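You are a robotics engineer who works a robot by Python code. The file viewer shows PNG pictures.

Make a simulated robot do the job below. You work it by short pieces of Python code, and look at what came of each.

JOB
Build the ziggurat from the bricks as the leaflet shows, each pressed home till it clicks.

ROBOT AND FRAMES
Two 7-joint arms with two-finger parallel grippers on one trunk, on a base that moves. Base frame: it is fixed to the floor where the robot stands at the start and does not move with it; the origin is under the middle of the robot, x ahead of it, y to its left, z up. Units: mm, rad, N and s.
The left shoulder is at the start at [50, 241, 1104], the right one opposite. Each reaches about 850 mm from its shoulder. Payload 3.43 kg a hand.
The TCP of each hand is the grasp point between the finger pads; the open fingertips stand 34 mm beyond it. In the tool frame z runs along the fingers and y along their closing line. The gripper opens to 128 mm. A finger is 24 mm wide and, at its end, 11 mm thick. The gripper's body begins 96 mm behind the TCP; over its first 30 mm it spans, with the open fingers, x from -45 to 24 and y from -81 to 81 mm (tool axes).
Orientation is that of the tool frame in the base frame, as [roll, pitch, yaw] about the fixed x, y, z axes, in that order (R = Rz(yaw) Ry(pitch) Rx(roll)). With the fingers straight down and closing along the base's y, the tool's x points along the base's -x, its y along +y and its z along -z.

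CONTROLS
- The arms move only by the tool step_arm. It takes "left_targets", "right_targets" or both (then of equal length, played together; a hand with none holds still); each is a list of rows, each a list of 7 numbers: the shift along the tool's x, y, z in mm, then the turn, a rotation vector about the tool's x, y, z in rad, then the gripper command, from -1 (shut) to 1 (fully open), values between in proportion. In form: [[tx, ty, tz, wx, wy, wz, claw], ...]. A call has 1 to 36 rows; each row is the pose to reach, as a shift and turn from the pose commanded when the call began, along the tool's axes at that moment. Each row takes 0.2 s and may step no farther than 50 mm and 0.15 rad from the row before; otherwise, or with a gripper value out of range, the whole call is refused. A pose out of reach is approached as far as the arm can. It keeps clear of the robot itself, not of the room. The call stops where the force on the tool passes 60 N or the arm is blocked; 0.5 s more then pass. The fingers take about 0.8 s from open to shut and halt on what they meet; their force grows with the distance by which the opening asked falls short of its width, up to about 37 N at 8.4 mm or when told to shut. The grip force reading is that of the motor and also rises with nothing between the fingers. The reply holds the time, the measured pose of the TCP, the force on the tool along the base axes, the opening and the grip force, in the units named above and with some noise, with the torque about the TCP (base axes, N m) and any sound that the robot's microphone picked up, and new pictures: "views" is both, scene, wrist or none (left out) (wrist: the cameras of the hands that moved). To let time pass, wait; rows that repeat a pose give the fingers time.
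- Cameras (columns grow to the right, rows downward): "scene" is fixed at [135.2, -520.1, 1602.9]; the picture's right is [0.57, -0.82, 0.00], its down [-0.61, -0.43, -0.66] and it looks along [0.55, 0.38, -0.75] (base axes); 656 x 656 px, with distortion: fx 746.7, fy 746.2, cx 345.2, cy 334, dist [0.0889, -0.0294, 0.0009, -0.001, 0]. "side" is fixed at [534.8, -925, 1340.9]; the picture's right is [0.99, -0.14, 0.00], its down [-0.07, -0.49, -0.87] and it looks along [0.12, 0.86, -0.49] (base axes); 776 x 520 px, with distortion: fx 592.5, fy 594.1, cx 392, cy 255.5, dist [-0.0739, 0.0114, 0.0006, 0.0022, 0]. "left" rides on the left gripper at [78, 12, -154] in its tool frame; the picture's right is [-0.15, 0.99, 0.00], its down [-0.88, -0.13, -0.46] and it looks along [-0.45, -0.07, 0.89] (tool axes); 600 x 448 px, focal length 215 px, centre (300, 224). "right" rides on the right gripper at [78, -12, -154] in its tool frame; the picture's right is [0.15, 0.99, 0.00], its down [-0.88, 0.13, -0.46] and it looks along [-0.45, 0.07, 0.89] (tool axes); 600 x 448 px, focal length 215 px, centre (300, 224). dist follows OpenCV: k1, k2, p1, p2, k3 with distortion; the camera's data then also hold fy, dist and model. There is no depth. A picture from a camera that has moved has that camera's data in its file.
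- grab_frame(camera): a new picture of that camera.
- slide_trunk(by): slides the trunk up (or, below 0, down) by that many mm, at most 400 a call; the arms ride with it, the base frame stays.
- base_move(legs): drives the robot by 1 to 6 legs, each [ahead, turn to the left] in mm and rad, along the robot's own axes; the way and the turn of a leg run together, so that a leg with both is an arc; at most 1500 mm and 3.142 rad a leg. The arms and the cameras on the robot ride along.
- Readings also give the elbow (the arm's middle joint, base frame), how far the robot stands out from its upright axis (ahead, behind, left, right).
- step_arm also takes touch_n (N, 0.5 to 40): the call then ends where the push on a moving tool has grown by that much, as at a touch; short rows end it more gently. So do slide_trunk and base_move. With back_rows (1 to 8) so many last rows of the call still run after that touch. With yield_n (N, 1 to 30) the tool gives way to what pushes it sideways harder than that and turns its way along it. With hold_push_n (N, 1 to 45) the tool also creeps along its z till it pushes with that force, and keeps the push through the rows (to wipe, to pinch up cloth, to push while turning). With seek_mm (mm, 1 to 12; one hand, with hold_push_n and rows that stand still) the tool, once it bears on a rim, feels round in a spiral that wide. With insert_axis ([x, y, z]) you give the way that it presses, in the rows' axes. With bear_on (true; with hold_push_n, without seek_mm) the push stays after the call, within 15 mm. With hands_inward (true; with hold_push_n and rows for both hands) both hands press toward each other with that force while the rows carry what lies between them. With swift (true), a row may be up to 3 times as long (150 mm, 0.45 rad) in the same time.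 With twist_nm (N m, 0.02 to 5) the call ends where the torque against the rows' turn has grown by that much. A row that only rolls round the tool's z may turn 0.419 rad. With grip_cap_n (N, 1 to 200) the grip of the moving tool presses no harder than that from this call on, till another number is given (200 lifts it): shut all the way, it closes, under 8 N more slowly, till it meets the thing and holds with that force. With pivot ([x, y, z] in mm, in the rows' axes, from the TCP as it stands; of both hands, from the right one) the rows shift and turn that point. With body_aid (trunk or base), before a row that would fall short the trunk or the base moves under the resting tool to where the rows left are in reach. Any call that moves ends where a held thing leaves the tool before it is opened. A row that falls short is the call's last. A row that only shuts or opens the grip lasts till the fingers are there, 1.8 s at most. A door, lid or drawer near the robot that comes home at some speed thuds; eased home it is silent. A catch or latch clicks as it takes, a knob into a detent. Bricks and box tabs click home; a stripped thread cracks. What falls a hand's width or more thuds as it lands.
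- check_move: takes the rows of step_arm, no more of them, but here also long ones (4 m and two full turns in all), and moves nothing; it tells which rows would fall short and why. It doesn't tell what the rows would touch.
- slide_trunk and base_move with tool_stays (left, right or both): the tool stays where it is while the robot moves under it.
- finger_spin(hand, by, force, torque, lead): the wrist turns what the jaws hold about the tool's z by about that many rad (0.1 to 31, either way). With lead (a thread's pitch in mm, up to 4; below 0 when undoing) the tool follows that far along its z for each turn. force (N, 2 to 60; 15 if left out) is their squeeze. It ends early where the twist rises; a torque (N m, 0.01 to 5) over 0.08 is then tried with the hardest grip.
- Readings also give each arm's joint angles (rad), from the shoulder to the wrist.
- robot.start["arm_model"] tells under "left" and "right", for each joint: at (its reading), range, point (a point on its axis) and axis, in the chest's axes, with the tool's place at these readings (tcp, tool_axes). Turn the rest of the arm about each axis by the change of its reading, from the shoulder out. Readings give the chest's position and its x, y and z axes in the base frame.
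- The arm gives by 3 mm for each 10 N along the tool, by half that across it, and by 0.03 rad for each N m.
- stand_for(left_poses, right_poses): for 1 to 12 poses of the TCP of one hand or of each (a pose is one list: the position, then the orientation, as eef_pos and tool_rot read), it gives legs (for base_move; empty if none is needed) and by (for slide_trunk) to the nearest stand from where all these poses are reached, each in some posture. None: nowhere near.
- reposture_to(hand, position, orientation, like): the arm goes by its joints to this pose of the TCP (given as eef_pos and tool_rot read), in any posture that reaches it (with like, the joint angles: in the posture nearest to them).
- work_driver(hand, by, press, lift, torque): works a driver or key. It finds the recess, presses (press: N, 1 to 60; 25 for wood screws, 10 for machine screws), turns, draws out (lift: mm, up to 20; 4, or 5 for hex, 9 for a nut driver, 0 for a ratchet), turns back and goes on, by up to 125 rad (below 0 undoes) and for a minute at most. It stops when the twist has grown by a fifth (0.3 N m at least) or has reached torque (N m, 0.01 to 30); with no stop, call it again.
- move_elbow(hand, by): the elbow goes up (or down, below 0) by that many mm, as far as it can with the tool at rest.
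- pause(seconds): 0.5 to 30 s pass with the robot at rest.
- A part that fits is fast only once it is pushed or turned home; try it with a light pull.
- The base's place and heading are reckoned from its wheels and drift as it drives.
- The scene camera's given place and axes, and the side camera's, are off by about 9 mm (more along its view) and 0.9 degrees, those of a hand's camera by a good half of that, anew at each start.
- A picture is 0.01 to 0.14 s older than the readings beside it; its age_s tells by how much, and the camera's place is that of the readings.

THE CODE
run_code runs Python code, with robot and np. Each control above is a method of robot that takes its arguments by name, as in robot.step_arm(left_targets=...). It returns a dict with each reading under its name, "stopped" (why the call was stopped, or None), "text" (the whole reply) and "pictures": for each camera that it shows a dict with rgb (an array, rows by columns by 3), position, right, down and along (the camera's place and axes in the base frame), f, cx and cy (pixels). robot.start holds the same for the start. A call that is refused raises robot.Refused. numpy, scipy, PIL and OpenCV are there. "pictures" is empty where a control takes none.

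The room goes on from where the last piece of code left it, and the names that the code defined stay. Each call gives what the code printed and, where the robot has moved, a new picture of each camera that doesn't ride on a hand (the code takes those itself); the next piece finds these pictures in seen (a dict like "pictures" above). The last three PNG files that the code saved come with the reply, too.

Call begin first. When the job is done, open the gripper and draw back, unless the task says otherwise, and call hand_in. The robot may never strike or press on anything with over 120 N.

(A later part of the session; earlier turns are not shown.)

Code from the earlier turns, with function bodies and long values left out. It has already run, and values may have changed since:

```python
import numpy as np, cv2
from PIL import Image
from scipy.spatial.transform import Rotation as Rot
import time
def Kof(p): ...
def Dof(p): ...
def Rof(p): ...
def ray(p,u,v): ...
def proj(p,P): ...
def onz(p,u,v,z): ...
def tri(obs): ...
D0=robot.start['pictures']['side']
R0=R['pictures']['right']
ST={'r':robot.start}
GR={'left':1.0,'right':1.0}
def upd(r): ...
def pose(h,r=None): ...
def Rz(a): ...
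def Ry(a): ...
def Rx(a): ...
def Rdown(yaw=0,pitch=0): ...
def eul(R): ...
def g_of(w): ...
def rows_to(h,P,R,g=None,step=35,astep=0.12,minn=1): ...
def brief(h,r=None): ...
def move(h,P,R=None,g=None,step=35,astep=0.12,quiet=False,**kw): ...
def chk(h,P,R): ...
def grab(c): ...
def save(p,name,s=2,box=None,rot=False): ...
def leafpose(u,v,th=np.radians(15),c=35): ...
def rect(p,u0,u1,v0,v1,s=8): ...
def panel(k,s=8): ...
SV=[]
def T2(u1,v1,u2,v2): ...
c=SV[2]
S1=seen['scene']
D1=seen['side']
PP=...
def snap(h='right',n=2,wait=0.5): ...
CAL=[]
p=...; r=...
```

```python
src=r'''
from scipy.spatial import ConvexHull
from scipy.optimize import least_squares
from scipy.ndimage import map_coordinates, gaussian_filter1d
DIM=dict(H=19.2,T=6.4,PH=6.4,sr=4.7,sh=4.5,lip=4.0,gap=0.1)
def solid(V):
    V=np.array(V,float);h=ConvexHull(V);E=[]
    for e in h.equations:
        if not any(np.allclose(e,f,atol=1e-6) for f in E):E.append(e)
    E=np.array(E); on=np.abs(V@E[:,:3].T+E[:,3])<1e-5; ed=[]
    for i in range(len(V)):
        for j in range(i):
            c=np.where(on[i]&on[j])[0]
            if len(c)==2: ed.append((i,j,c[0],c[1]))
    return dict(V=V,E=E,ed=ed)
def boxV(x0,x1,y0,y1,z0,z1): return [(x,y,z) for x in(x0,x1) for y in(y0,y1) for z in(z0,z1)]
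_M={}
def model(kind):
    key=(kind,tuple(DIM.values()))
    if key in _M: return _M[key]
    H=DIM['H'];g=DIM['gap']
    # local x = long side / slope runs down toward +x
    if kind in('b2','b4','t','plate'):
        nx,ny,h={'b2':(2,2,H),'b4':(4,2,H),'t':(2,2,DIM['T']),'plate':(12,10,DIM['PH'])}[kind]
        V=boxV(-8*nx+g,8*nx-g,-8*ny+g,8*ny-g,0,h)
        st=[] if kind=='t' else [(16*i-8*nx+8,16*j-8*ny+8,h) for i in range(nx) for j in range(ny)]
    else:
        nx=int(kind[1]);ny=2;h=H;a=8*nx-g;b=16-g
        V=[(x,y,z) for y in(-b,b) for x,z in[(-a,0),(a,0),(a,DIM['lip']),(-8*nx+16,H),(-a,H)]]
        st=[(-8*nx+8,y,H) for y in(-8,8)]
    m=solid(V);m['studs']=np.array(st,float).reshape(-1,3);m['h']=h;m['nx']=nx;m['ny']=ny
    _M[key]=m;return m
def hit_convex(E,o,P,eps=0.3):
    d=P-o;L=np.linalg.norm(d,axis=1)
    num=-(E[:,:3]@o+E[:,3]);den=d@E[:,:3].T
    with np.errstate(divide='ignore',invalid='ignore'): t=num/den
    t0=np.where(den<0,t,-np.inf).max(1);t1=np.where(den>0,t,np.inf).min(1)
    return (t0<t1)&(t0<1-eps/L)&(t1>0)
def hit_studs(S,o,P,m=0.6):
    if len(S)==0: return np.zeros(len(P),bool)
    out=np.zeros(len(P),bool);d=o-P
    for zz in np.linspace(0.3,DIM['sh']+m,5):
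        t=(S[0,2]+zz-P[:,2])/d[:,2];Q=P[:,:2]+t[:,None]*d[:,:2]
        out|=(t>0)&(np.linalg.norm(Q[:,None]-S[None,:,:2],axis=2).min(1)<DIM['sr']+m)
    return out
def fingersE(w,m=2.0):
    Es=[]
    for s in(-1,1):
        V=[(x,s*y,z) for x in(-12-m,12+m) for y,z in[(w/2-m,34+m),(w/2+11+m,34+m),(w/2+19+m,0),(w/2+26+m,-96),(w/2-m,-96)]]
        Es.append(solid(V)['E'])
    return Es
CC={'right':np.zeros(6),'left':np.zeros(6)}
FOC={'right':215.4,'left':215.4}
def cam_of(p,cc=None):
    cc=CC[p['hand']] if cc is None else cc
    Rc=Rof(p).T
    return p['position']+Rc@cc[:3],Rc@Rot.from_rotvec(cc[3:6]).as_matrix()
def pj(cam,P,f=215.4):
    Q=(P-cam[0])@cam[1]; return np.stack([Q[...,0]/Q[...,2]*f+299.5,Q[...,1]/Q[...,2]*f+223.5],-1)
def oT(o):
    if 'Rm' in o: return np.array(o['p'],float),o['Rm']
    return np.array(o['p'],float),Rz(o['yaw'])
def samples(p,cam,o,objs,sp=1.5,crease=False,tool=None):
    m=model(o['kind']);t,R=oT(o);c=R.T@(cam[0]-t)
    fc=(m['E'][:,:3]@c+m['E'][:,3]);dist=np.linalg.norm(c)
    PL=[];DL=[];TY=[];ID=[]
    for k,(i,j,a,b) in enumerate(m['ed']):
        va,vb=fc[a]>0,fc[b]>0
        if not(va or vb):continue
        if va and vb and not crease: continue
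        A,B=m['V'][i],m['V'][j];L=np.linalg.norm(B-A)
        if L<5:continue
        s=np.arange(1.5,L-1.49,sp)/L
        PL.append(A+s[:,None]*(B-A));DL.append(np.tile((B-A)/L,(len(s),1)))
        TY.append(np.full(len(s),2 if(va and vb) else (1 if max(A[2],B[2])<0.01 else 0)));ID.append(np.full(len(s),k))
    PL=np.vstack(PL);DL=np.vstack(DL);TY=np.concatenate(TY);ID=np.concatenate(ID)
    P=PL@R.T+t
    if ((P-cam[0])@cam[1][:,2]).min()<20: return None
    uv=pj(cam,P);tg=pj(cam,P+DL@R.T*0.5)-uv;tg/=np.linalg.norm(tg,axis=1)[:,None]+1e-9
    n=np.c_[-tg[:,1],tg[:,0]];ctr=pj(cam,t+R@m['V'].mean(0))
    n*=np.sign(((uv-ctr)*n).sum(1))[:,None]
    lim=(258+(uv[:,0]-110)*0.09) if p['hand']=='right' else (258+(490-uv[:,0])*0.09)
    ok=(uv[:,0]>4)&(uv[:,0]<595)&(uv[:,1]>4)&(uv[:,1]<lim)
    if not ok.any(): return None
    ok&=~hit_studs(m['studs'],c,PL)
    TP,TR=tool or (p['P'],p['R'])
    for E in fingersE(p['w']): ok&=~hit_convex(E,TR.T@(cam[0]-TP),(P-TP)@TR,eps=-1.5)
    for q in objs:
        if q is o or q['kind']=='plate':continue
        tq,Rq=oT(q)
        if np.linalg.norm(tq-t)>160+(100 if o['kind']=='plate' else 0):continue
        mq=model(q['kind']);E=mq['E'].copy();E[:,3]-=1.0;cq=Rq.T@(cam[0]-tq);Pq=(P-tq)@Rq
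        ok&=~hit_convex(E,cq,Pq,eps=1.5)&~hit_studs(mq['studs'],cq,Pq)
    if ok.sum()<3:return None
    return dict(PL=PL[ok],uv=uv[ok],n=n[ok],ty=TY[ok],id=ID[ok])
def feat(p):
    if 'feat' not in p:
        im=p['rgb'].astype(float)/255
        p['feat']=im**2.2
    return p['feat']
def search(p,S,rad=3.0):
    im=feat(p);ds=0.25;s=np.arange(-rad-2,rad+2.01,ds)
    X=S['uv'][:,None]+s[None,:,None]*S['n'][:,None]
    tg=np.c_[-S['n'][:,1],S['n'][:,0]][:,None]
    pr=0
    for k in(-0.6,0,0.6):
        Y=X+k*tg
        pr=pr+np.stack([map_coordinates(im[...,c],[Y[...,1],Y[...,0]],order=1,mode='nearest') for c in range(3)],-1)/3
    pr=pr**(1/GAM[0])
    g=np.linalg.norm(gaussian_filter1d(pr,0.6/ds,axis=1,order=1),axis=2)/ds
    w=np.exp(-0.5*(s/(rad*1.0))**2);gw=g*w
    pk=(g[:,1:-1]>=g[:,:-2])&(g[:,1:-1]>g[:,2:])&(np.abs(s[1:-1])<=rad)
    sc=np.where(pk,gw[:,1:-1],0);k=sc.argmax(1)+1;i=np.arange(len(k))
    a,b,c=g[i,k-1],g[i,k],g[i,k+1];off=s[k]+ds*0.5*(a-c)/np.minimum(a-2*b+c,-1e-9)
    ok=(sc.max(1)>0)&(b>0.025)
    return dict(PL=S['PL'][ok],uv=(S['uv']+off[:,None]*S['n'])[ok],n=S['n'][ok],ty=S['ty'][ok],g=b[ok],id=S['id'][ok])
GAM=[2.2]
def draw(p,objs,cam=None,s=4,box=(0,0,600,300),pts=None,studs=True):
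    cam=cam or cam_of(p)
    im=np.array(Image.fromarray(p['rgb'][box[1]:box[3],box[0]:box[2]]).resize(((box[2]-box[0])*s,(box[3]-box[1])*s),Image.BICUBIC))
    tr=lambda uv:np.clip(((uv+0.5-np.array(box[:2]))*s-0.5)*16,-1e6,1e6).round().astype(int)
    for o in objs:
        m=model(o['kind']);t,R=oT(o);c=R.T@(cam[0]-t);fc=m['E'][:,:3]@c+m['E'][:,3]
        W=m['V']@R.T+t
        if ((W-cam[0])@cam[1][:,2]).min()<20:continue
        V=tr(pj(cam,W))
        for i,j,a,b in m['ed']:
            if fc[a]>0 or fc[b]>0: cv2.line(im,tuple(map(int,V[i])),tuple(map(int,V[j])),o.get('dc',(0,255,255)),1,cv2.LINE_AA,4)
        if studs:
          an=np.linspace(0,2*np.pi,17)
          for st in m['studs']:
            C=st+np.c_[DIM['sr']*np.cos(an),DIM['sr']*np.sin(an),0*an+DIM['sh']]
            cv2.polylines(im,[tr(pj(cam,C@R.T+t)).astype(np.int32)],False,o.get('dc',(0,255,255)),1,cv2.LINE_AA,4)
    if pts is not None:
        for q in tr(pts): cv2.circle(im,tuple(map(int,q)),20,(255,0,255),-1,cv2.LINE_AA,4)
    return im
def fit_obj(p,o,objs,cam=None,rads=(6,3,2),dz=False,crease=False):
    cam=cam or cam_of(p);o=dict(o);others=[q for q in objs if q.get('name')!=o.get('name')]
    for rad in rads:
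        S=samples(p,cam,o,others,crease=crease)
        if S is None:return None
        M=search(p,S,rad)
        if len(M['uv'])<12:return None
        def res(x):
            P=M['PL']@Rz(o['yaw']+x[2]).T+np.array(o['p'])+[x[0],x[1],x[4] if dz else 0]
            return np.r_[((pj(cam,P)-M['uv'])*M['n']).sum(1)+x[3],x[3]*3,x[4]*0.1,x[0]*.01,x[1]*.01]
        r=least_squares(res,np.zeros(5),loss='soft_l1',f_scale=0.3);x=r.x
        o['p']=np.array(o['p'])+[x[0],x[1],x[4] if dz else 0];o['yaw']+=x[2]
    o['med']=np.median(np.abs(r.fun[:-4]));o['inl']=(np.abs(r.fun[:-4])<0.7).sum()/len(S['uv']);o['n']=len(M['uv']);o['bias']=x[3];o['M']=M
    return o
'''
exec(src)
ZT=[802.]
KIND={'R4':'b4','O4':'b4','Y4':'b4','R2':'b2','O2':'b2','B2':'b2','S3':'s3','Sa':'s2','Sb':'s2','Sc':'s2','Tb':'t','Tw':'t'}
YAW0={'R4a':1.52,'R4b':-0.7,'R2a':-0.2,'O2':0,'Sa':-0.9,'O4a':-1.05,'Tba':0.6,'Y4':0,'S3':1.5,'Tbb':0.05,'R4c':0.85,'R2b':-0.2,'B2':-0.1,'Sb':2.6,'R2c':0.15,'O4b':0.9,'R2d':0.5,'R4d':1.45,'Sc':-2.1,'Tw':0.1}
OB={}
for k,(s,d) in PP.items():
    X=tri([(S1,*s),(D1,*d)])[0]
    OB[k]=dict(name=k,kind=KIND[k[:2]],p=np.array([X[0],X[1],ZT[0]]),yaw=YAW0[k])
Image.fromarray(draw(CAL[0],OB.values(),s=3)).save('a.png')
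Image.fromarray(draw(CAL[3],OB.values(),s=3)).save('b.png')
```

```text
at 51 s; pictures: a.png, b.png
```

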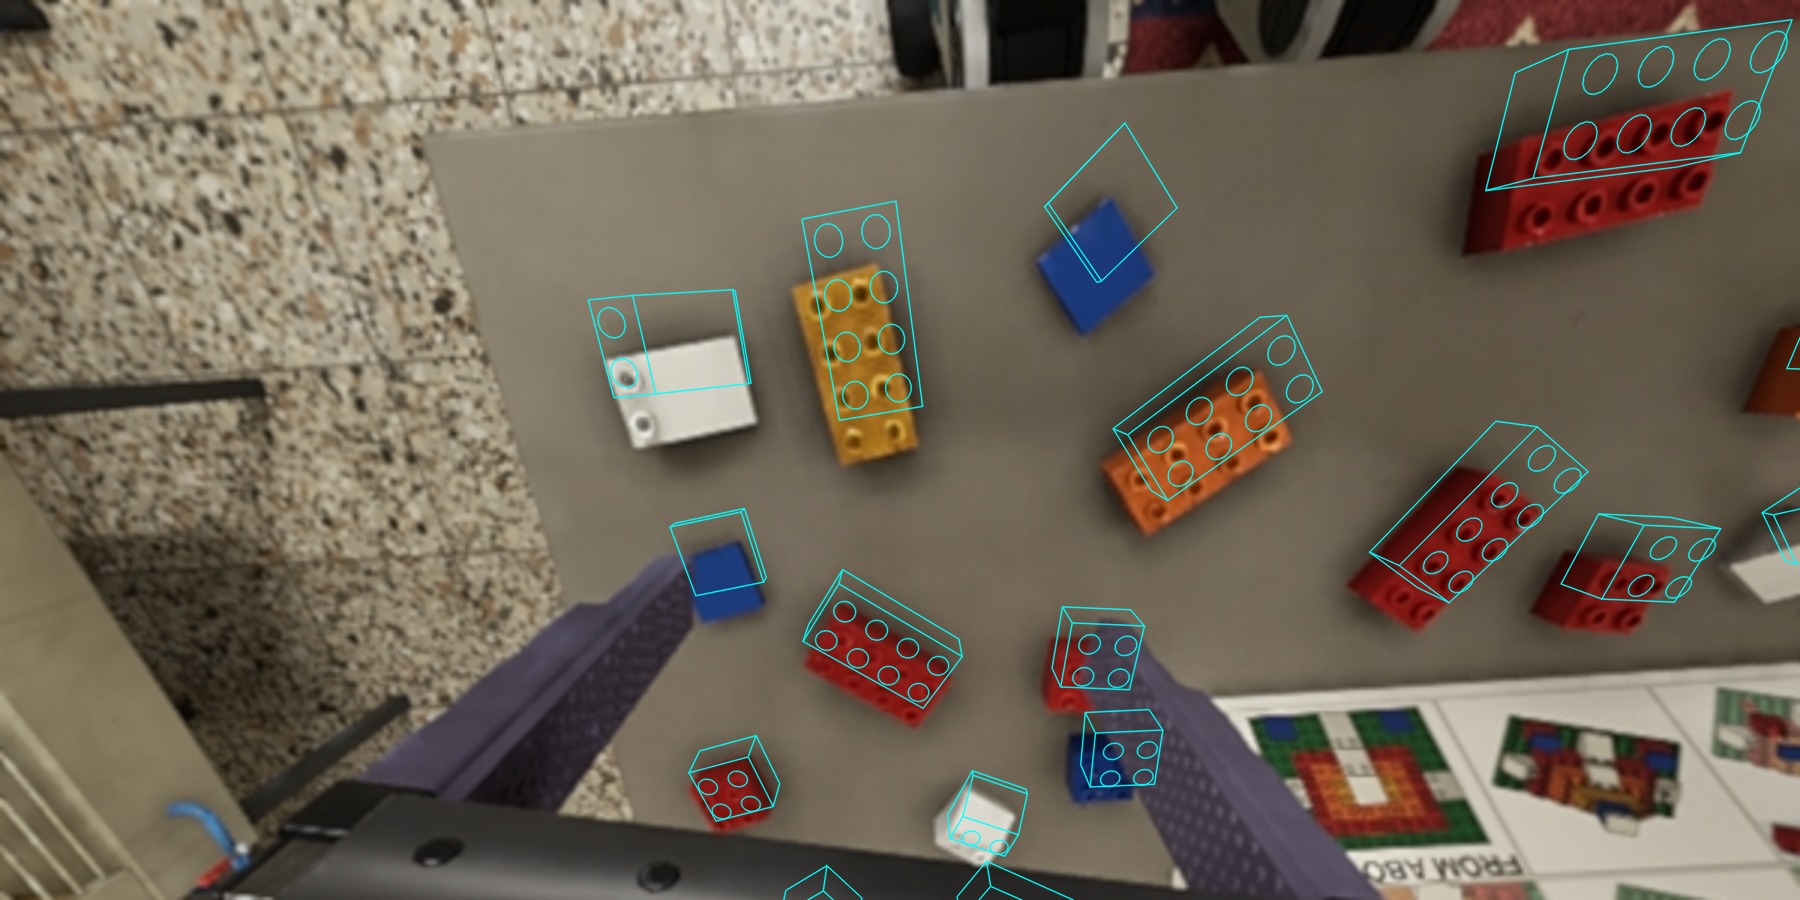

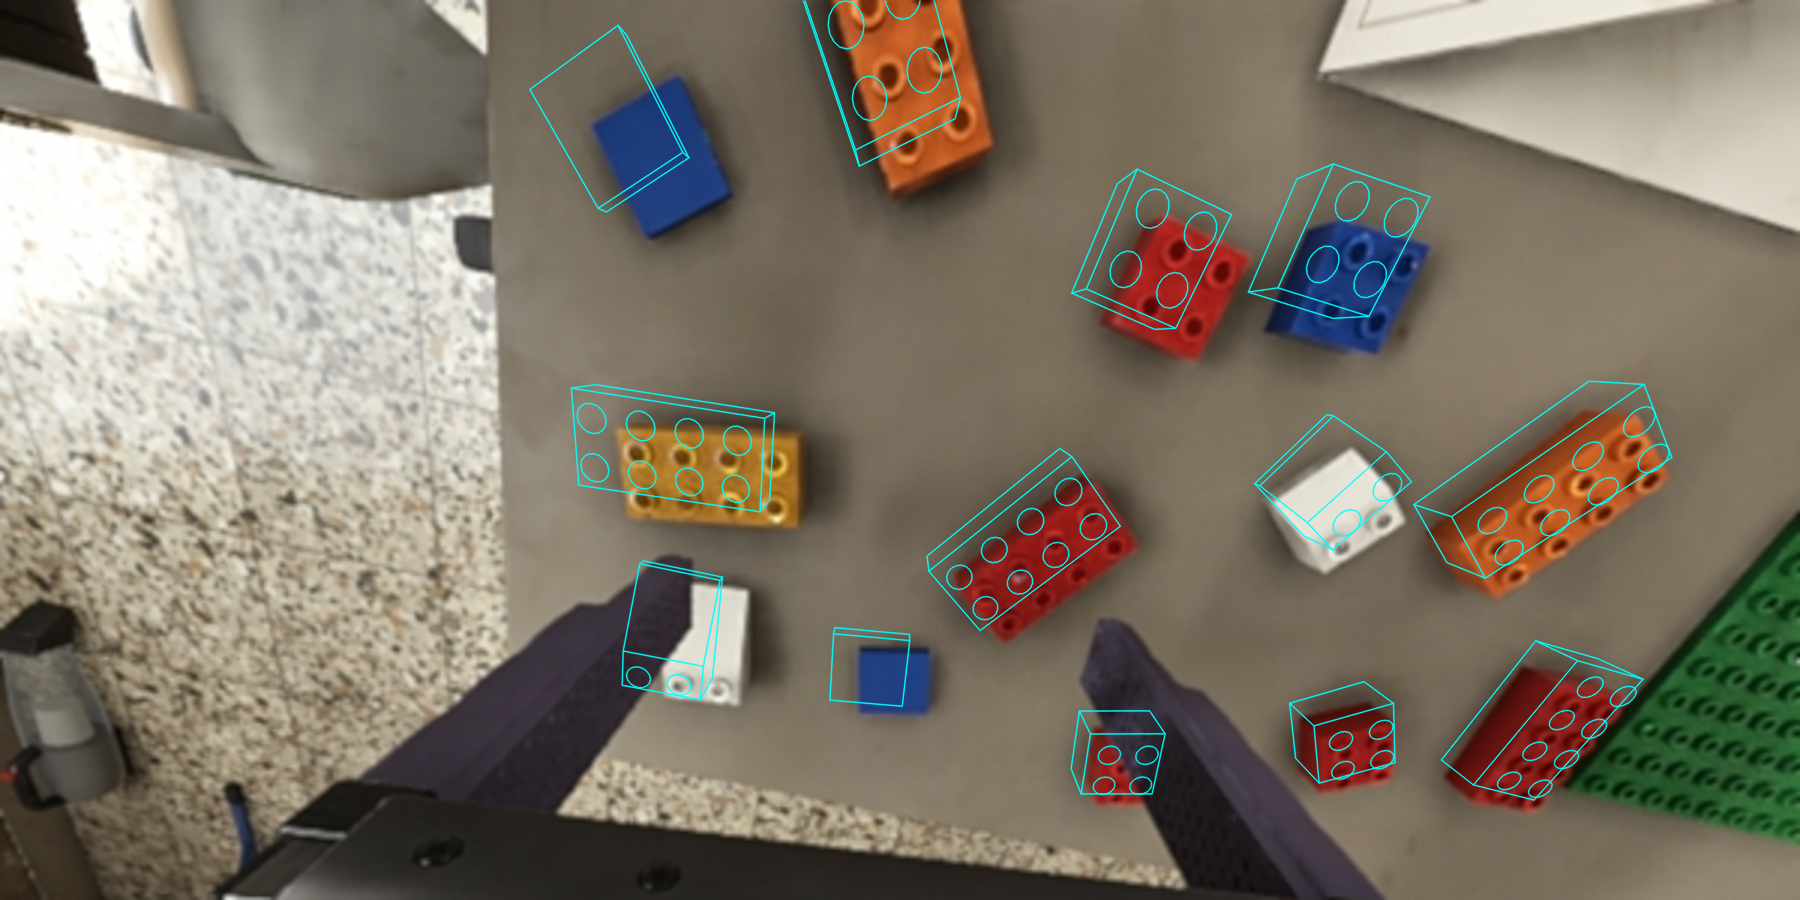

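```python
src2=r'''
def cmask(p,col):
    hsv=cv2.cvtColor(p['rgb'],cv2.COLOR_RGB2HSV).astype(int);h,s,v=hsv[...,0],hsv[...,1],hsv[...,2]
    m={'R':((h<5)|(h>172))&(s>150)&(v>35),'O':(h>=5)&(h<15)&(s>150)&(v>50),'Y':(h>=15)&(h<28)&(s>150)&(v>50),
       'B':(h>100)&(h<122)&(s>130)&(v>25),'W':(s<45)&(v>165),'G':(h>50)&(h<85)&(s>100)&(v>15)}[col]
    return cv2.morphologyEx(m.astype('uint8'),cv2.MORPH_CLOSE,np.ones((3,3),'uint8'))
def colof(n): return 'W' if n[0]=='S' or n=='Tw' else ('B' if n[:2]=='Tb' else n[0])
def sil(cam,o):
    m=model(o['kind']);t,R=oT(o);return cv2.convexHull(pj(cam,m['V']@R.T+t).astype('f'))
def blob(p,o,cam=None,maxd=40):
    cam=cam or cam_of(p);m=model(o['kind']);t,R=oT(o)
    if (t-cam[0])@cam[1][:,2]<60:return None
    hl=sil(cam,o);mo=cv2.moments(hl);c=np.array([mo['m10'],mo['m01']])/mo['m00']
    n,lab,st,ce=cv2.connectedComponentsWithStats(cmask(p,colof(o['name'])))
    best=None
    for i in range(1,n):
        a=st[i,4]/mo['m00'];d=np.linalg.norm(ce[i]-c)
        if 0.55<a<1.5 and d<maxd and st[i,0]>0 and st[i,1]>0 and st[i,0]+st[i,2]<600 and (best is None or d<best[0]):best=(d,ce[i],c,a,lab==i)
    return best
def coarse(p,o,cam=None,maxd=40,dy=0.5):
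    cam=cam or cam_of(p);b=blob(p,o,cam,maxd)
    if b is None:return None
    o=dict(o);mk=b[4];best=None
    for yw in o['yaw']+np.arange(-dy,dy+1e-6,0.05):
        q=dict(o);q['yaw']=yw;q['p']=np.array(o['p'],float)
        for it in range(3):
            mo=cv2.moments(sil(cam,q));c=np.array([mo['m10'],mo['m01']])/mo['m00'];z=q['p'][2]+model(q['kind'])['h']/2
            q['p']=q['p']+bp(cam,b[1],z)-bp(cam,c,z)
        im=np.zeros((448,600),'uint8');cv2.fillConvexPoly(im,(sil(cam,q)*16).round().astype(np.int32),1,8,4)
        iou=(im&mk).sum()/(im|mk).sum()
        if best is None or iou>best['iou']:q['iou']=iou;best=q
    return best
def bp(cam,uv,z):
    d=cam[1]@np.array([(uv[0]-299.5)/215.4,(uv[1]-223.5)/215.4,1]);return cam[0]+d*(z-cam[0][2])/d[2]
'''
exec(src2)
for k,o in OB.items():
    o['p'][2]=785; obs=[]
    for p in CAL:
        b=blob(p,o)
        if b is not None and b[3]>0.8: obs.append((p,*b[1]))
    if len(obs)>=3: print(k,*tri(obs))
```

```text
R4b [536.97 -37.02 806.13] [np.float64(0.2), np.float64(0.4), np.float64(0.2)]
R2a [567.99  32.51 810.62] [np.float64(0.3), np.float64(0.9), np.float64(0.7)]
O4a [ 478.8  -146.45  809.41] [np.float64(0.3), np.float64(1.0), np.float64(1.1), np.float64(2.4), np.float64(0.2), np.float64(2.5)]
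Tba [ 409.49 -184.03  805.87] [np.float64(0.3), np.float64(1.0), np.float64(2.2), np.float64(1.4), np.float64(3.0)]
Y4 [ 426.84 -276.01  798.98] [np.float64(1.4), np.float64(1.6), np.float64(2.8), np.float64(4.0), np.float64(2.4), np.float64(5.0)]
S3 [ 425.71 -342.18  815.23] [np.float64(0.3), np.float64(0.9), np.float64(1.7), np.float64(1.3), np.float64(1.8)]
Tbb [ 504.68 -353.41  803.58] [np.float64(1.3), np.float64(2.1), np.float64(1.5), np.float64(1.7), np.float64(1.1), np.float64(2.4)]
R4c [ 555.47 -289.43  807.85] [np.float64(0.7), np.float64(0.3), np.float64(2.4), np.float64(1.4), np.float64(1.2), np.float64(1.7), np.float64(2.1)]
R2b [ 574.67 -194.41  809.36] [np.float64(0.9), np.float64(2.3), np.float64(1.5), np.float64(1.2), np.float64(2.5)]
R2c [ 617.26 -378.21  809.26] [np.float64(0.4), np.float64(1.6), np.float64(1.4)]
at 51 s; pictures: none, as the robot has not moved
```

```python
for k,o in OB.items():
    o['p']=np.array(o['p'])+[14,-5,0];o['p'][2]=799
def fitview(p,objs,cam=None,docoarse=True):
    out={}
    for k,o in objs.items():
        q=coarse(p,o,cam,maxd=22) if docoarse else o
        if q is None or q.get('iou',1)<0.7: continue
        q=fit_obj(p,q,objs.values(),cam,rads=(3,2))
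        if q is not None: out[k]=q
    return out
FV=[fitview(p,OB) for p in CAL]
for k in OB:
    print(k,[ (i,*np.round(f[k]['p'][:2],1).tolist(),round(float(f[k]['yaw']),2),round(float(f[k]['bias']),1)) for i,f in enumerate(FV) if k in f])
Image.fromarray(draw(CAL[1],FV[1].values(),s=3)).save('a.png')
Image.fromarray(draw(CAL[3],FV[3].values(),s=3)).save('b.png')
```

```text
R4a [(0, 410.0, -17.7, 1.62, -0.5), (5, 407.6, -19.0, 1.63, -1.0)]
R4b [(0, 538.3, -40.5, -0.67, -1.1), (1, 538.6, -41.6, -0.67, -1.2), (5, 535.2, -40.8, -0.67, -1.5)]
R2a [(0, 568.7, 34.0, -0.24, -0.8), (1, 569.0, 32.6, -0.25, -0.9), (6, 567.0, 34.6, -0.23, -0.9)]
O2 []
Sa []
O4a [(0, 481.0, -147.6, -1.08, -0.6), (1, 482.0, -149.1, -1.09, -0.4), (2, 480.3, -150.7, -1.09, -0.6), (4, 477.0, -150.1, -1.08, -0.5), (5, 478.3, -148.0, -1.08, -0.3), (6, 479.3, -145.2, -1.08, -0.2)]
Tba [(0, 410.0, -183.0, 0.53, -0.7), (1, 410.9, -183.3, 0.54, -0.6), (3, 406.9, -185.1, 0.53, -0.8), (4, 406.6, -185.3, 0.54, -0.9), (6, 409.0, -181.2, 0.53, -0.6)]
Y4 [(0, 429.9, -274.8, 0.09, -0.3), (1, 430.5, -274.4, 0.08, -0.8), (2, 428.8, -277.6, 0.08, -0.7), (3, 427.3, -276.8, 0.12, -0.6), (5, 430.4, -274.3, 0.09, -0.3), (6, 431.0, -272.3, 0.09, -0.4)]
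S3 [(0, 427.2, -343.5, 1.59, -0.2), (1, 427.2, -341.9, 1.59, -0.7), (2, 426.1, -347.7, 1.6, -0.1), (4, 422.2, -345.1, 1.63, -0.8), (6, 422.5, -341.5, 1.55, -1.1)]
Tbb [(0, 506.7, -353.4, 0.14, -0.5), (1, 507.0, -352.8, 0.13, -0.8), (2, 505.5, -356.1, 0.13, -0.7), (3, 504.0, -355.7, 0.13, -0.5), (4, 502.7, -354.9, 0.13, -0.7), (5, 503.9, -353.4, 0.12, -0.7), (6, 505.0, -351.6, 0.13, -0.9)]
R4c [(0, 556.1, -288.9, 0.85, -0.9), (1, 556.0, -288.8, 0.85, -1.0), (2, 555.0, -291.9, 0.85, -1.0), (3, 553.5, -291.1, 0.85, -0.8), (4, 552.2, -291.0, 0.85, -1.1), (5, 553.7, -288.9, 0.85, -0.7), (6, 555.0, -287.2, 0.85, -1.1)]
R2b [(1, 575.5, -195.0, -0.21, -0.8), (2, 574.6, -197.8, -0.21, -0.9), (3, 573.0, -196.4, -0.2, -0.8), (5, 572.6, -194.6, -0.22, -0.8), (6, 574.2, -192.6, -0.22, -0.7)]
B2 [(1, 630.2, -186.8, -0.07, -0.8), (2, 629.7, -189.4, -0.07, -0.8), (3, 628.5, -187.9, -0.07, -0.9), (6, 629.2, -184.4, -0.07, -1.0)]
Sb [(0, 663.1, -255.7, 2.4, 0.4), (3, 659.3, -256.2, 2.34, -0.9)]
R2c [(0, 618.5, -377.4, 0.18, -0.9), (4, 614.6, -379.3, 0.18, -1.1), (5, 616.5, -377.5, 0.18, -1.1)]
O4b [(3, 734.1, -243.0, 0.97, -0.8)]
R2d [(3, 710.5, -356.2, 0.42, -0.9), (4, 707.9, -355.6, 0.41, -1.3)]
R4d [(3, 790.9, -340.4, 1.52, -0.8)]
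Sc []
Tw []
at 51 s; pictures: a.png, b.png
```

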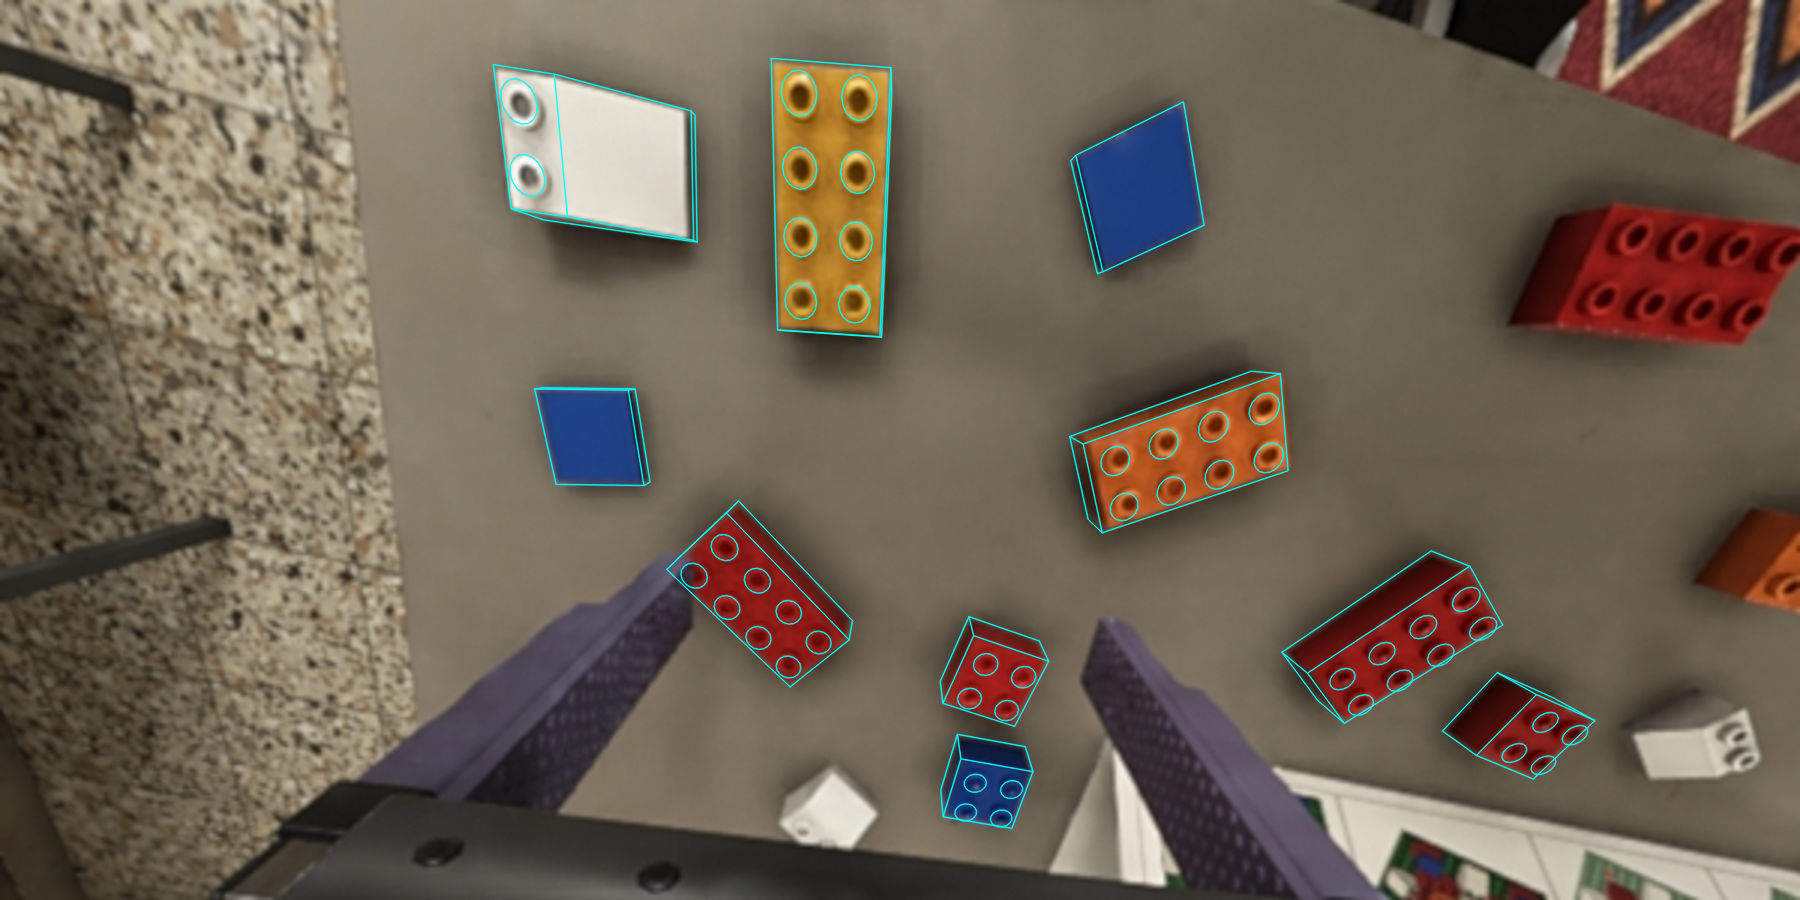

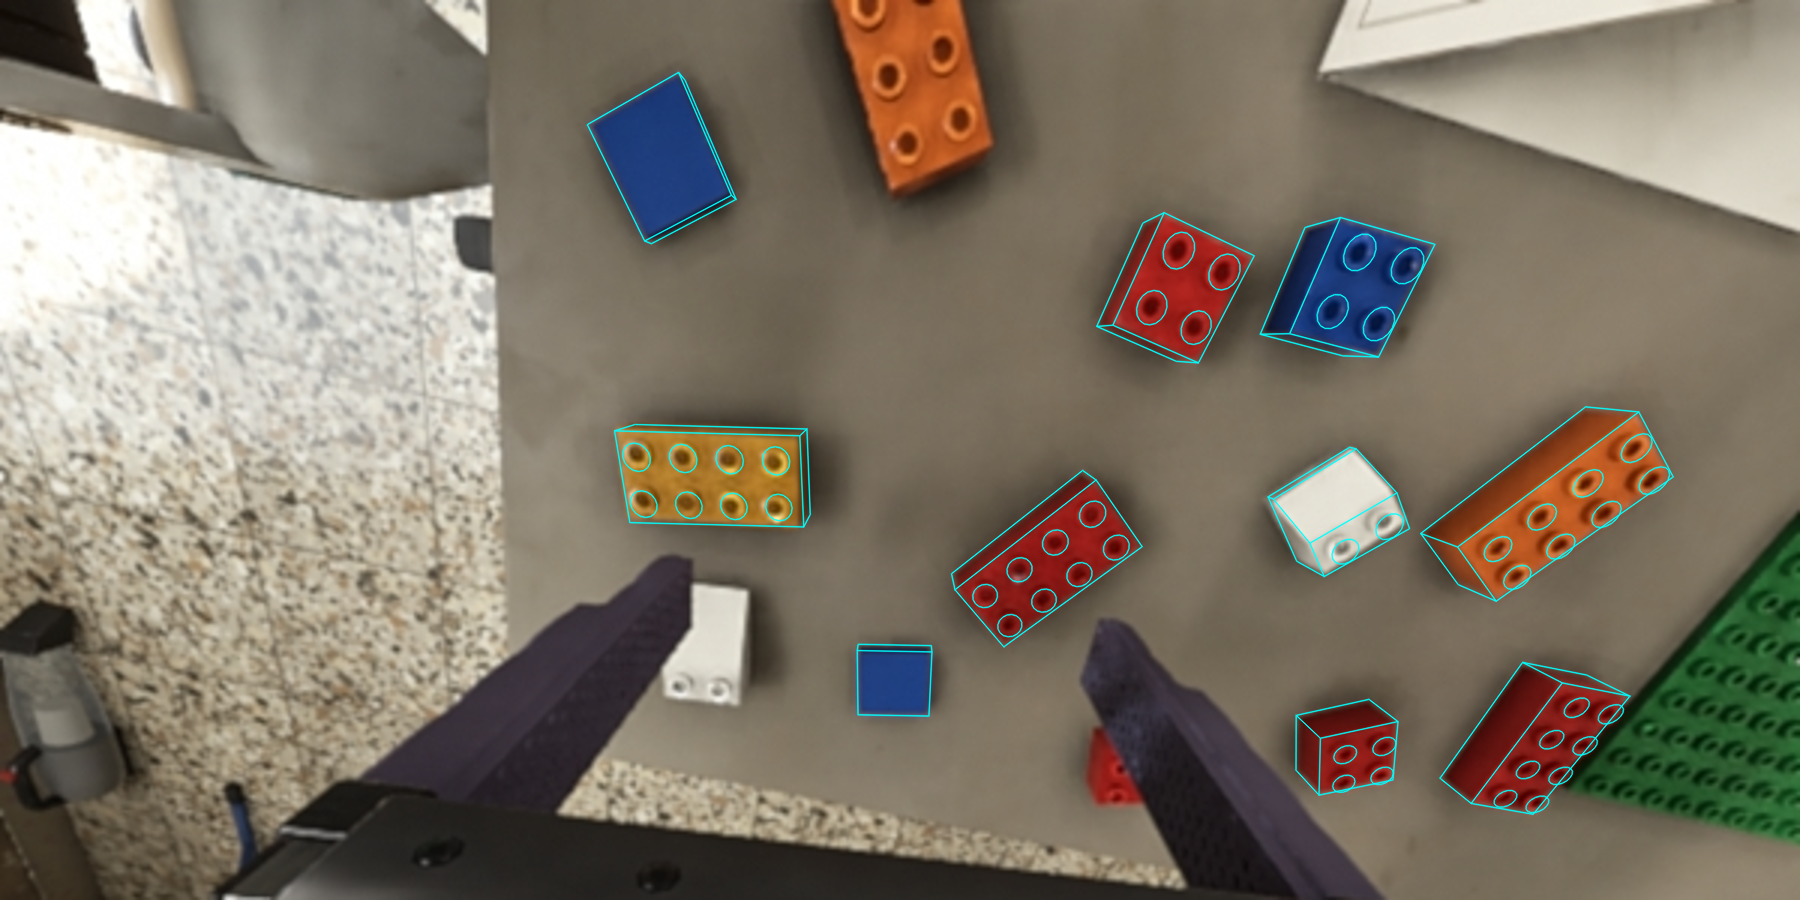

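```python
for k in OB:
    L_=[f[k] for f in FV if k in f]
    if L_: OB[k]['p']=np.median([q['p'] for q in L_],0);OB[k]['yaw']=float(np.median([q['yaw'] for q in L_]))
names=[k for k in OB if sum(k in f for f in FV)>=2 and colof(k)!='W']
Rn=np.array([[0.1454,0.9894,0],[-0.8801,0.129,-0.4569],[-0.452,0.0673,0.8895]]).T
Rn=Rot.from_matrix(Rn).as_matrix();tn=np.array([78,-12,-154.])
def bundle(mode,free_sigma=None):
    nv=len(CAL);no=len(names)
    def unpack(x):
        return x[:6],x[6:12],x[12:12+3*no].reshape(no,3),x[12+3*no:].reshape(nv,6)
    def camv(i,cc,dv):
        p=CAL[i]
        if mode=='cam': c0,R0_=p['position'],Rof(p).T
        else: c0,R0_=p['P']+p['R']@tn,p['R']@Rn
        c=c0+R0_@cc[:3];R=R0_@Rot.from_rotvec(cc[3:]).as_matrix()
        Rd=Rot.from_rotvec(dv[3:]).as_matrix()
        return p['P']+Rd@(c-p['P'])+dv[:3],Rd@R
    def res(x):
        cc,g,ob,dv=unpack(x);out=[]
        for i in range(nv):
            cam=camv(i,cc,dv[i])
            for j,k in enumerate(names):
                if k not in FV[i]:continue
                M=FV[i][k]['M'];PL=M['PL']*(1+g[1]);PL[:,2]*=1+(g[3] if OB[k]['kind']=='t' else g[2])
                P=PL@Rz(OB[k]['yaw']+ob[j,2]).T+OB[k]['p']+[ob[j,0],ob[j,1],g[0]]
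                out.append(((pj(cam,P)-M['uv'])*M['n']).sum(1)+np.where(M['ty']==1,g[5],g[4]))
        out.append((dv/np.r_[[free_sigma]*3,[free_sigma/300]*3]).ravel()*0.5)
        return np.concatenate(out)
    r=least_squares(res,np.zeros(12+3*no+6*nv),loss='soft_l1',f_scale=0.4,x_scale='jac',max_nfev=25)
    cc,g,ob,dv=unpack(r.x)
    print(mode,'med',np.median(np.abs(r.fun)),'cc',cc[:3],cc[3:]*1000,'g',np.round(g,3).tolist());print(np.c_[dv[:,:3],dv[:,3:]*1000])
    return cc,g,ob,dv
t0=time.time()
B1=bundle('cam',1.0);B2=bundle('tcp',1.0);print(time.time()-t0)
```

```text
cam med 0.19324497965326393 cc [   1.59   73.75 -155.38] [ -6.83 -10.02  20.81] g [166.879, -0.001, -0.038, -0.159, -0.242, -0.177]
[[ -0.71  -0.64   0.14   0.22  -3.13  -0.39]
 [  0.86  -0.21   1.03  -2.74  -3.47   0.96]
 [ -0.13   1.17  -0.28  -2.16  -2.92   1.1 ]
 [  0.54  -0.19  -0.83   1.93  -2.44  -0.78]
 [  0.38   0.19   1.19  -2.46  -6.06   0.32]
 [ -1.17   0.35  -0.19   3.27 -12.28  -0.85]
 [ -0.06  -0.29  -0.46   0.12 -11.65  -0.29]]
tcp med 0.1934610115380143 cc [  1.87  39.36 -85.83] [-4.4   1.2  -3.34] g [88.613, 0.005, -0.038, -0.158, -0.241, -0.177]
[[ -0.29   0.18   0.93  -0.67  -4.48  -1.46]
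 [ -0.04  -0.61   0.55  -3.22  -5.26   2.93]
 [  0.37  -0.21  -1.3   -0.78  -3.24  -0.28]
 [  0.63   0.43   0.33   2.23  -3.16  -0.92]
 [ -0.01   0.23  -0.54  -2.28  -7.38   0.5 ]
 [ -1.1    0.    -0.39   3.26 -10.34  -0.4 ]
 [  0.13  -0.1    0.12   0.18 -10.88   0.37]]
25.235123872756958
at 51 s; pictures: none, as the robot has not moved
```

```python
move('right',[492,-222,880],Rdown(-1.57),g=g_of(20))
CAL.append(snap())
move('right',[492,-222,848],Rdown(-1.57))
def down(h,dz,touch=3,step=2.0,**kw):
    n=int(np.ceil(abs(dz)/step));p0,R0=pose(h);d=R0.T@np.array([0,0,-dz])
    rows=[list(map(float,list(d*i/n)+[0,0,0,GR[h]])) for i in range(1,n+1)]
    r=upd(robot.step_arm(**{h+'_targets':rows},touch_n=touch,**kw));brief(h);return r
r=down('right',22,touch=3,step=1.0)
print(r['text'])
CAL.append(snap());print(ST['r']['right_mean force'],CAL[-1]['P'])
save(CAL[-1],'a.png',3,box=(0,0,600,300))
move('right',[492,-222,880],Rdown(-1.57))
```

```text
right t 55.8 pos [490.6, -222.3, 882.9] rot [3.141, -0.001, 1.566] F [0.3, 0.3, 0.3] w 19.5 gf 0.1 stop None
right t 56.9 pos [490.5, -223.8, 846.9] rot [-3.141, 0.0, 1.576] F [-0.2, 0.0, 0.0] w 19.5 gf 0.0 stop None
right t 60.8 pos [491.9, -223.2, 834.0] rot [-3.141, -0.002, 1.576] F [-0.1, -0.2, 0.5] w 19.5 gf 0.1 stop stopped in row 17 (right hand): the force on the tool changed by as much as was asked; the commanded pose now lies on the row's line, as far along as the tool got
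t: 60.8
left_eef_pos: [488.1, 225.8, 1089.9]
left_tool_rot: [3.135, -0.001, 3.141]
left_force: [0.0, -0.9, 0.1]
left_torque: [0.0, -0.02, 0.0]
left_gripper_width: 128.1
left_gripper_force: 0.0
left_joint angles: [2.435, 0.794, -1.965, 1.785, -0.956, 1.709, -2.227]
left_elbow: [297.1, 452.7, 1274.3]
right_eef_pos: [491.9, -223.2, 834.0]
right_tool_rot: [-3.141, -0.002, 1.576]
right_force: [-0.1, -0.2, 0.5]
right_torque: [-0.03, 0.0, -0.02]
right_gripper_width: 19.5
right_gripper_force: 0.1
right_joint angles: [-1.051, 2.377, 0.808, 2.026, -1.379, 1.077, -0.508]
right_elbow: [347.3, -443.2, 1207.8]
right joints allow a turn about the tool's z of: [3.491, -2.443]
trunk travel left (down, up): [-276.0, 125.0]
robot x, y, heading: [86.7, 0.5, -0.003]
stands out: [470.0, 280.0, 520.0, 517.0]
chest position: [86.7, -0.2, 1104.7]
chest axes: [[1.0, -0.0031, 0.0], [0.0031, 1.0, 0.0], [0.0, 0.0, 1.0]]
stopped in row 17 (right hand): the force on the tool changed by as much as was asked; the commanded pose now lies on the row's line, as far along as the tool got
[-0.04, -0.18, 0.17] [ 492.1 -223.1  833.1]
right t 62.2 pos [491.3, -219.8, 881.5] rot [-3.137, 0.001, 1.565] F [0.4, -0.3, 0.1] w 19.5 gf 0.0 stop None
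at 62 s; pictures: scene, side, a.png
```

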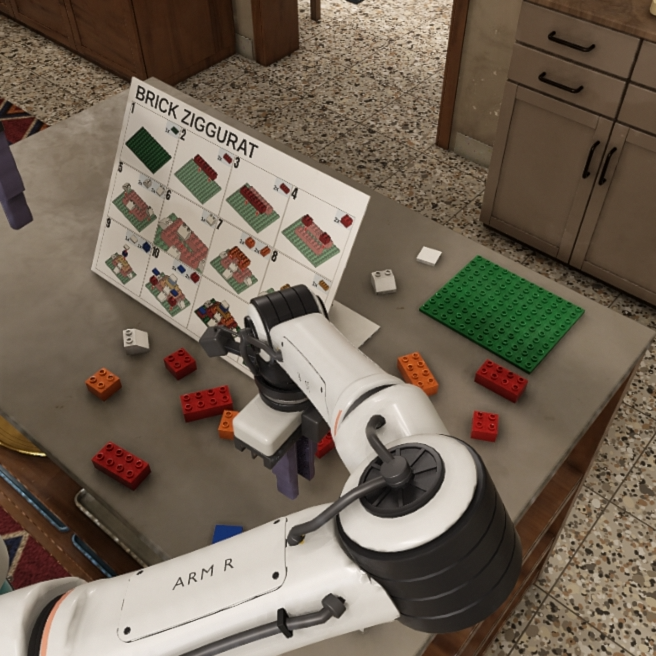

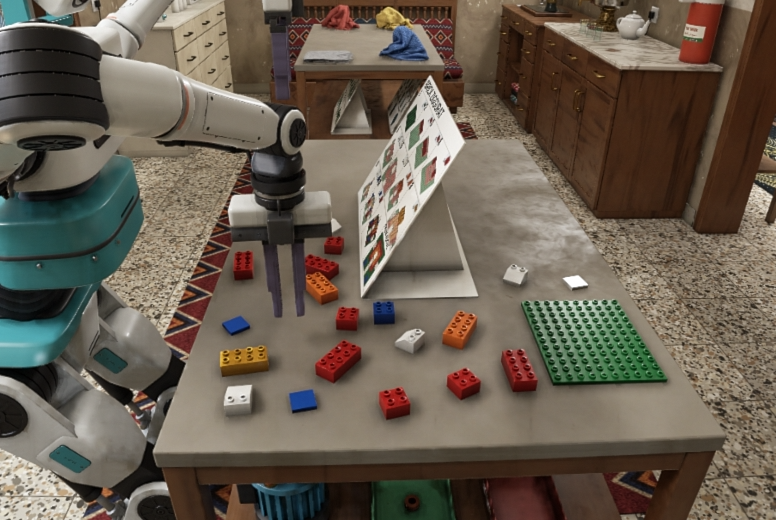

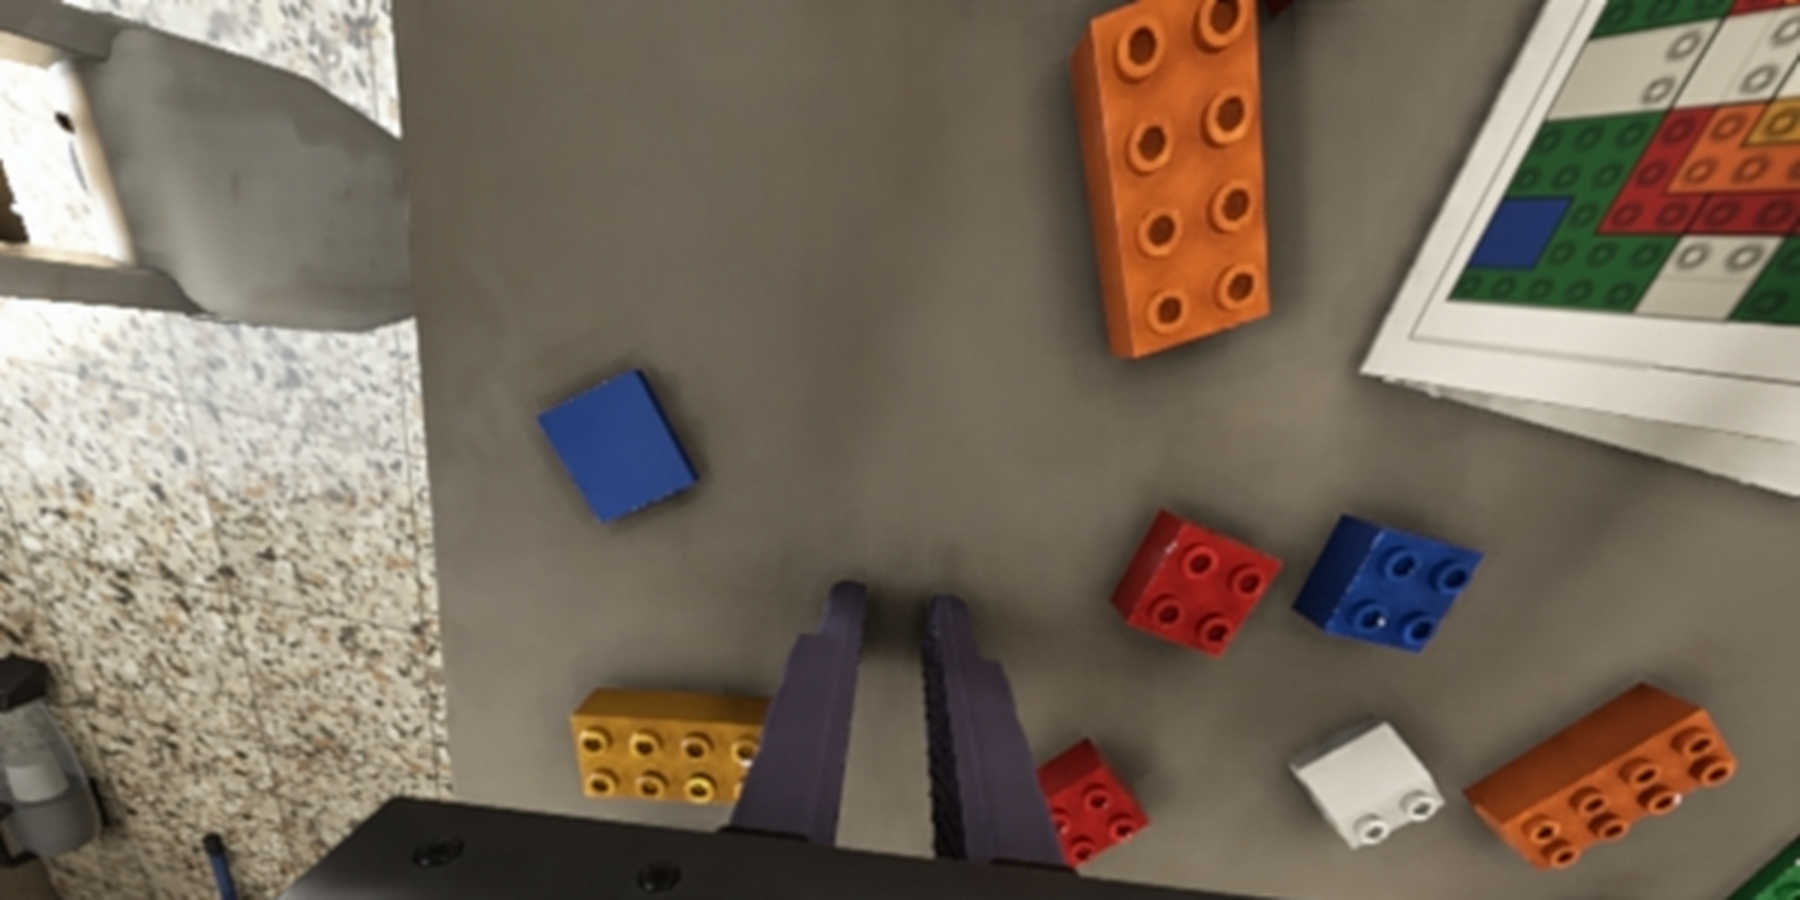

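```python
FV=[fitview(p,OB) for p in CAL]
def bundle(mode,free_sigma=1.0):
    nv=len(CAL);no=len(names)
    def unpack(x): return x[:6],x[6:12],x[12:12+3*no].reshape(no,3),x[12+3*no:].reshape(nv,6)
    def camv(i,cc,dv):
        p=CAL[i]
        if mode=='cam': c0,R0_=p['position'],Rof(p).T
        else: c0,R0_=p['P']+p['R']@tn,p['R']@Rn
        c=c0+R0_@cc[:3];R=R0_@Rot.from_rotvec(cc[3:]).as_matrix()
        Rd=Rot.from_rotvec(dv[3:]).as_matrix()
        return p['P']+Rd@(c-p['P'])+dv[:3],Rd@R
    def res(x):
        cc,g,ob,dv=unpack(x);out=[]
        for i in range(nv):
            cam=camv(i,cc,dv[i])
            for j,k in enumerate(names):
                if k not in FV[i]:continue
                M=FV[i][k]['M'];PL=M['PL']*(1+g[1]);PL[:,2]*=1+(g[3] if OB[k]['kind']=='t' else g[2])
                P=PL@Rz(OB[k]['yaw']+ob[j,2]).T+OB[k]['p']+[ob[j,0],ob[j,1],0.3]
                out.append(((pj(cam,P,215.4+g[0])-M['uv'])*M['n']).sum(1)+np.where(M['ty']==1,g[5],g[4]))
        out.append((dv/np.r_[[free_sigma]*3,[free_sigma/300]*3]).ravel()*0.3);out.append([g[0]*0.3])
        return np.concatenate(out)
    r=least_squares(res,np.zeros(12+3*no+6*nv),loss='soft_l1',f_scale=0.4,x_scale='jac',max_nfev=20)
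    cc,g,ob,dv=unpack(r.x)
    print(mode,'med',np.median(np.abs(r.fun)),'cc',cc[:3],cc[3:]*1000,'g',np.round(g,3).tolist());print(np.c_[dv[:,:3],dv[:,3:]*1000])
    return cc,g,ob,dv
print([len(f) for f in FV])
B1=bundle('cam',1.0);B2=bundle('tcp',1.0)
for p in CAL: print(p['R'].T@(p['position']-p['P']),Rot.from_matrix((p['R']@Rn).T@Rof(p).T).as_rotvec()*1000)
```

```text
[11, 10, 7, 10, 7, 8, 9, 8, 6]
cam med 0.19312016939478094 cc [ 0.66 -1.1  -5.7 ] [-6.33  3.43 -1.15] g [-1.108, -0.002, -0.028, -0.149, -0.191, -0.221]
[[ -0.8   -1.87   0.26  -0.9   -3.86  -1.1 ]
 [  0.07  -0.52   1.35  -4.19  -5.74  -0.02]
 [ -0.07   0.63   0.    -3.21  -2.19   0.24]
 [  0.65  -0.09  -0.63   2.65  -2.74  -1.62]
 [  0.77   1.06   1.37  -0.53  -8.12  -0.77]
 [ -0.76   0.37  -0.02   5.97 -15.55  -1.71]
 [ -1.03   0.19  -0.23   2.   -16.01  -1.4 ]
 [  1.59   0.43  -1.34  -2.96  -6.09   3.61]
 [ -0.12  -0.84  -0.42   1.39  -2.69   4.92]]
tcp med 0.19255428558013069 cc [ 1.42 -0.47 -6.  ] [-4.12  5.55 -6.89] g [-1.106, 0.003, -0.028, -0.149, -0.191, -0.221]
[[ -0.22  -0.16   1.01  -2.18  -5.06  -2.3 ]
 [ -0.24  -0.81   0.84  -5.1   -7.23   1.84]
 [  0.41  -0.22  -1.04  -2.06  -2.15  -1.26]
 [  0.76   0.48   0.5    3.07  -3.04  -1.88]
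 [ -0.01   0.62  -0.38  -0.2   -9.22  -0.69]
 [ -0.87  -0.14  -0.26   6.17 -13.97  -1.36]
 [ -0.2    0.07   0.32   1.92 -15.49  -0.85]
 [  0.63  -0.36  -2.1   -4.37  -4.64   3.93]
 [ -0.23   0.51   0.27   2.06  -5.14   4.59]]
[  78.31   -9.19 -153.71] [ 0.85 -1.81 -0.62]
[  78.79  -11.65 -152.63] [ 0.86 -0.41 -3.34]
[  76.9   -11.82 -152.27] [ 3.02 -0.05  0.61]
[  77.75  -11.68 -154.37] [ 2.5  -0.04 -0.76]
[  75.5   -11.76 -151.54] [ 3.41  0.41 -0.9 ]
[  76.73  -10.08 -152.86] [ 0.72 -0.45 -1.65]
[  78.    -10.73 -153.74] [ 1.84  0.4  -1.46]
[  76.31  -12.09 -152.46] [ 0.91 -1.55 -2.2 ]
[  78.17  -11.8  -154.25] [2.22 1.96 0.31]
at 62 s; pictures: none, as the robot has not moved
```

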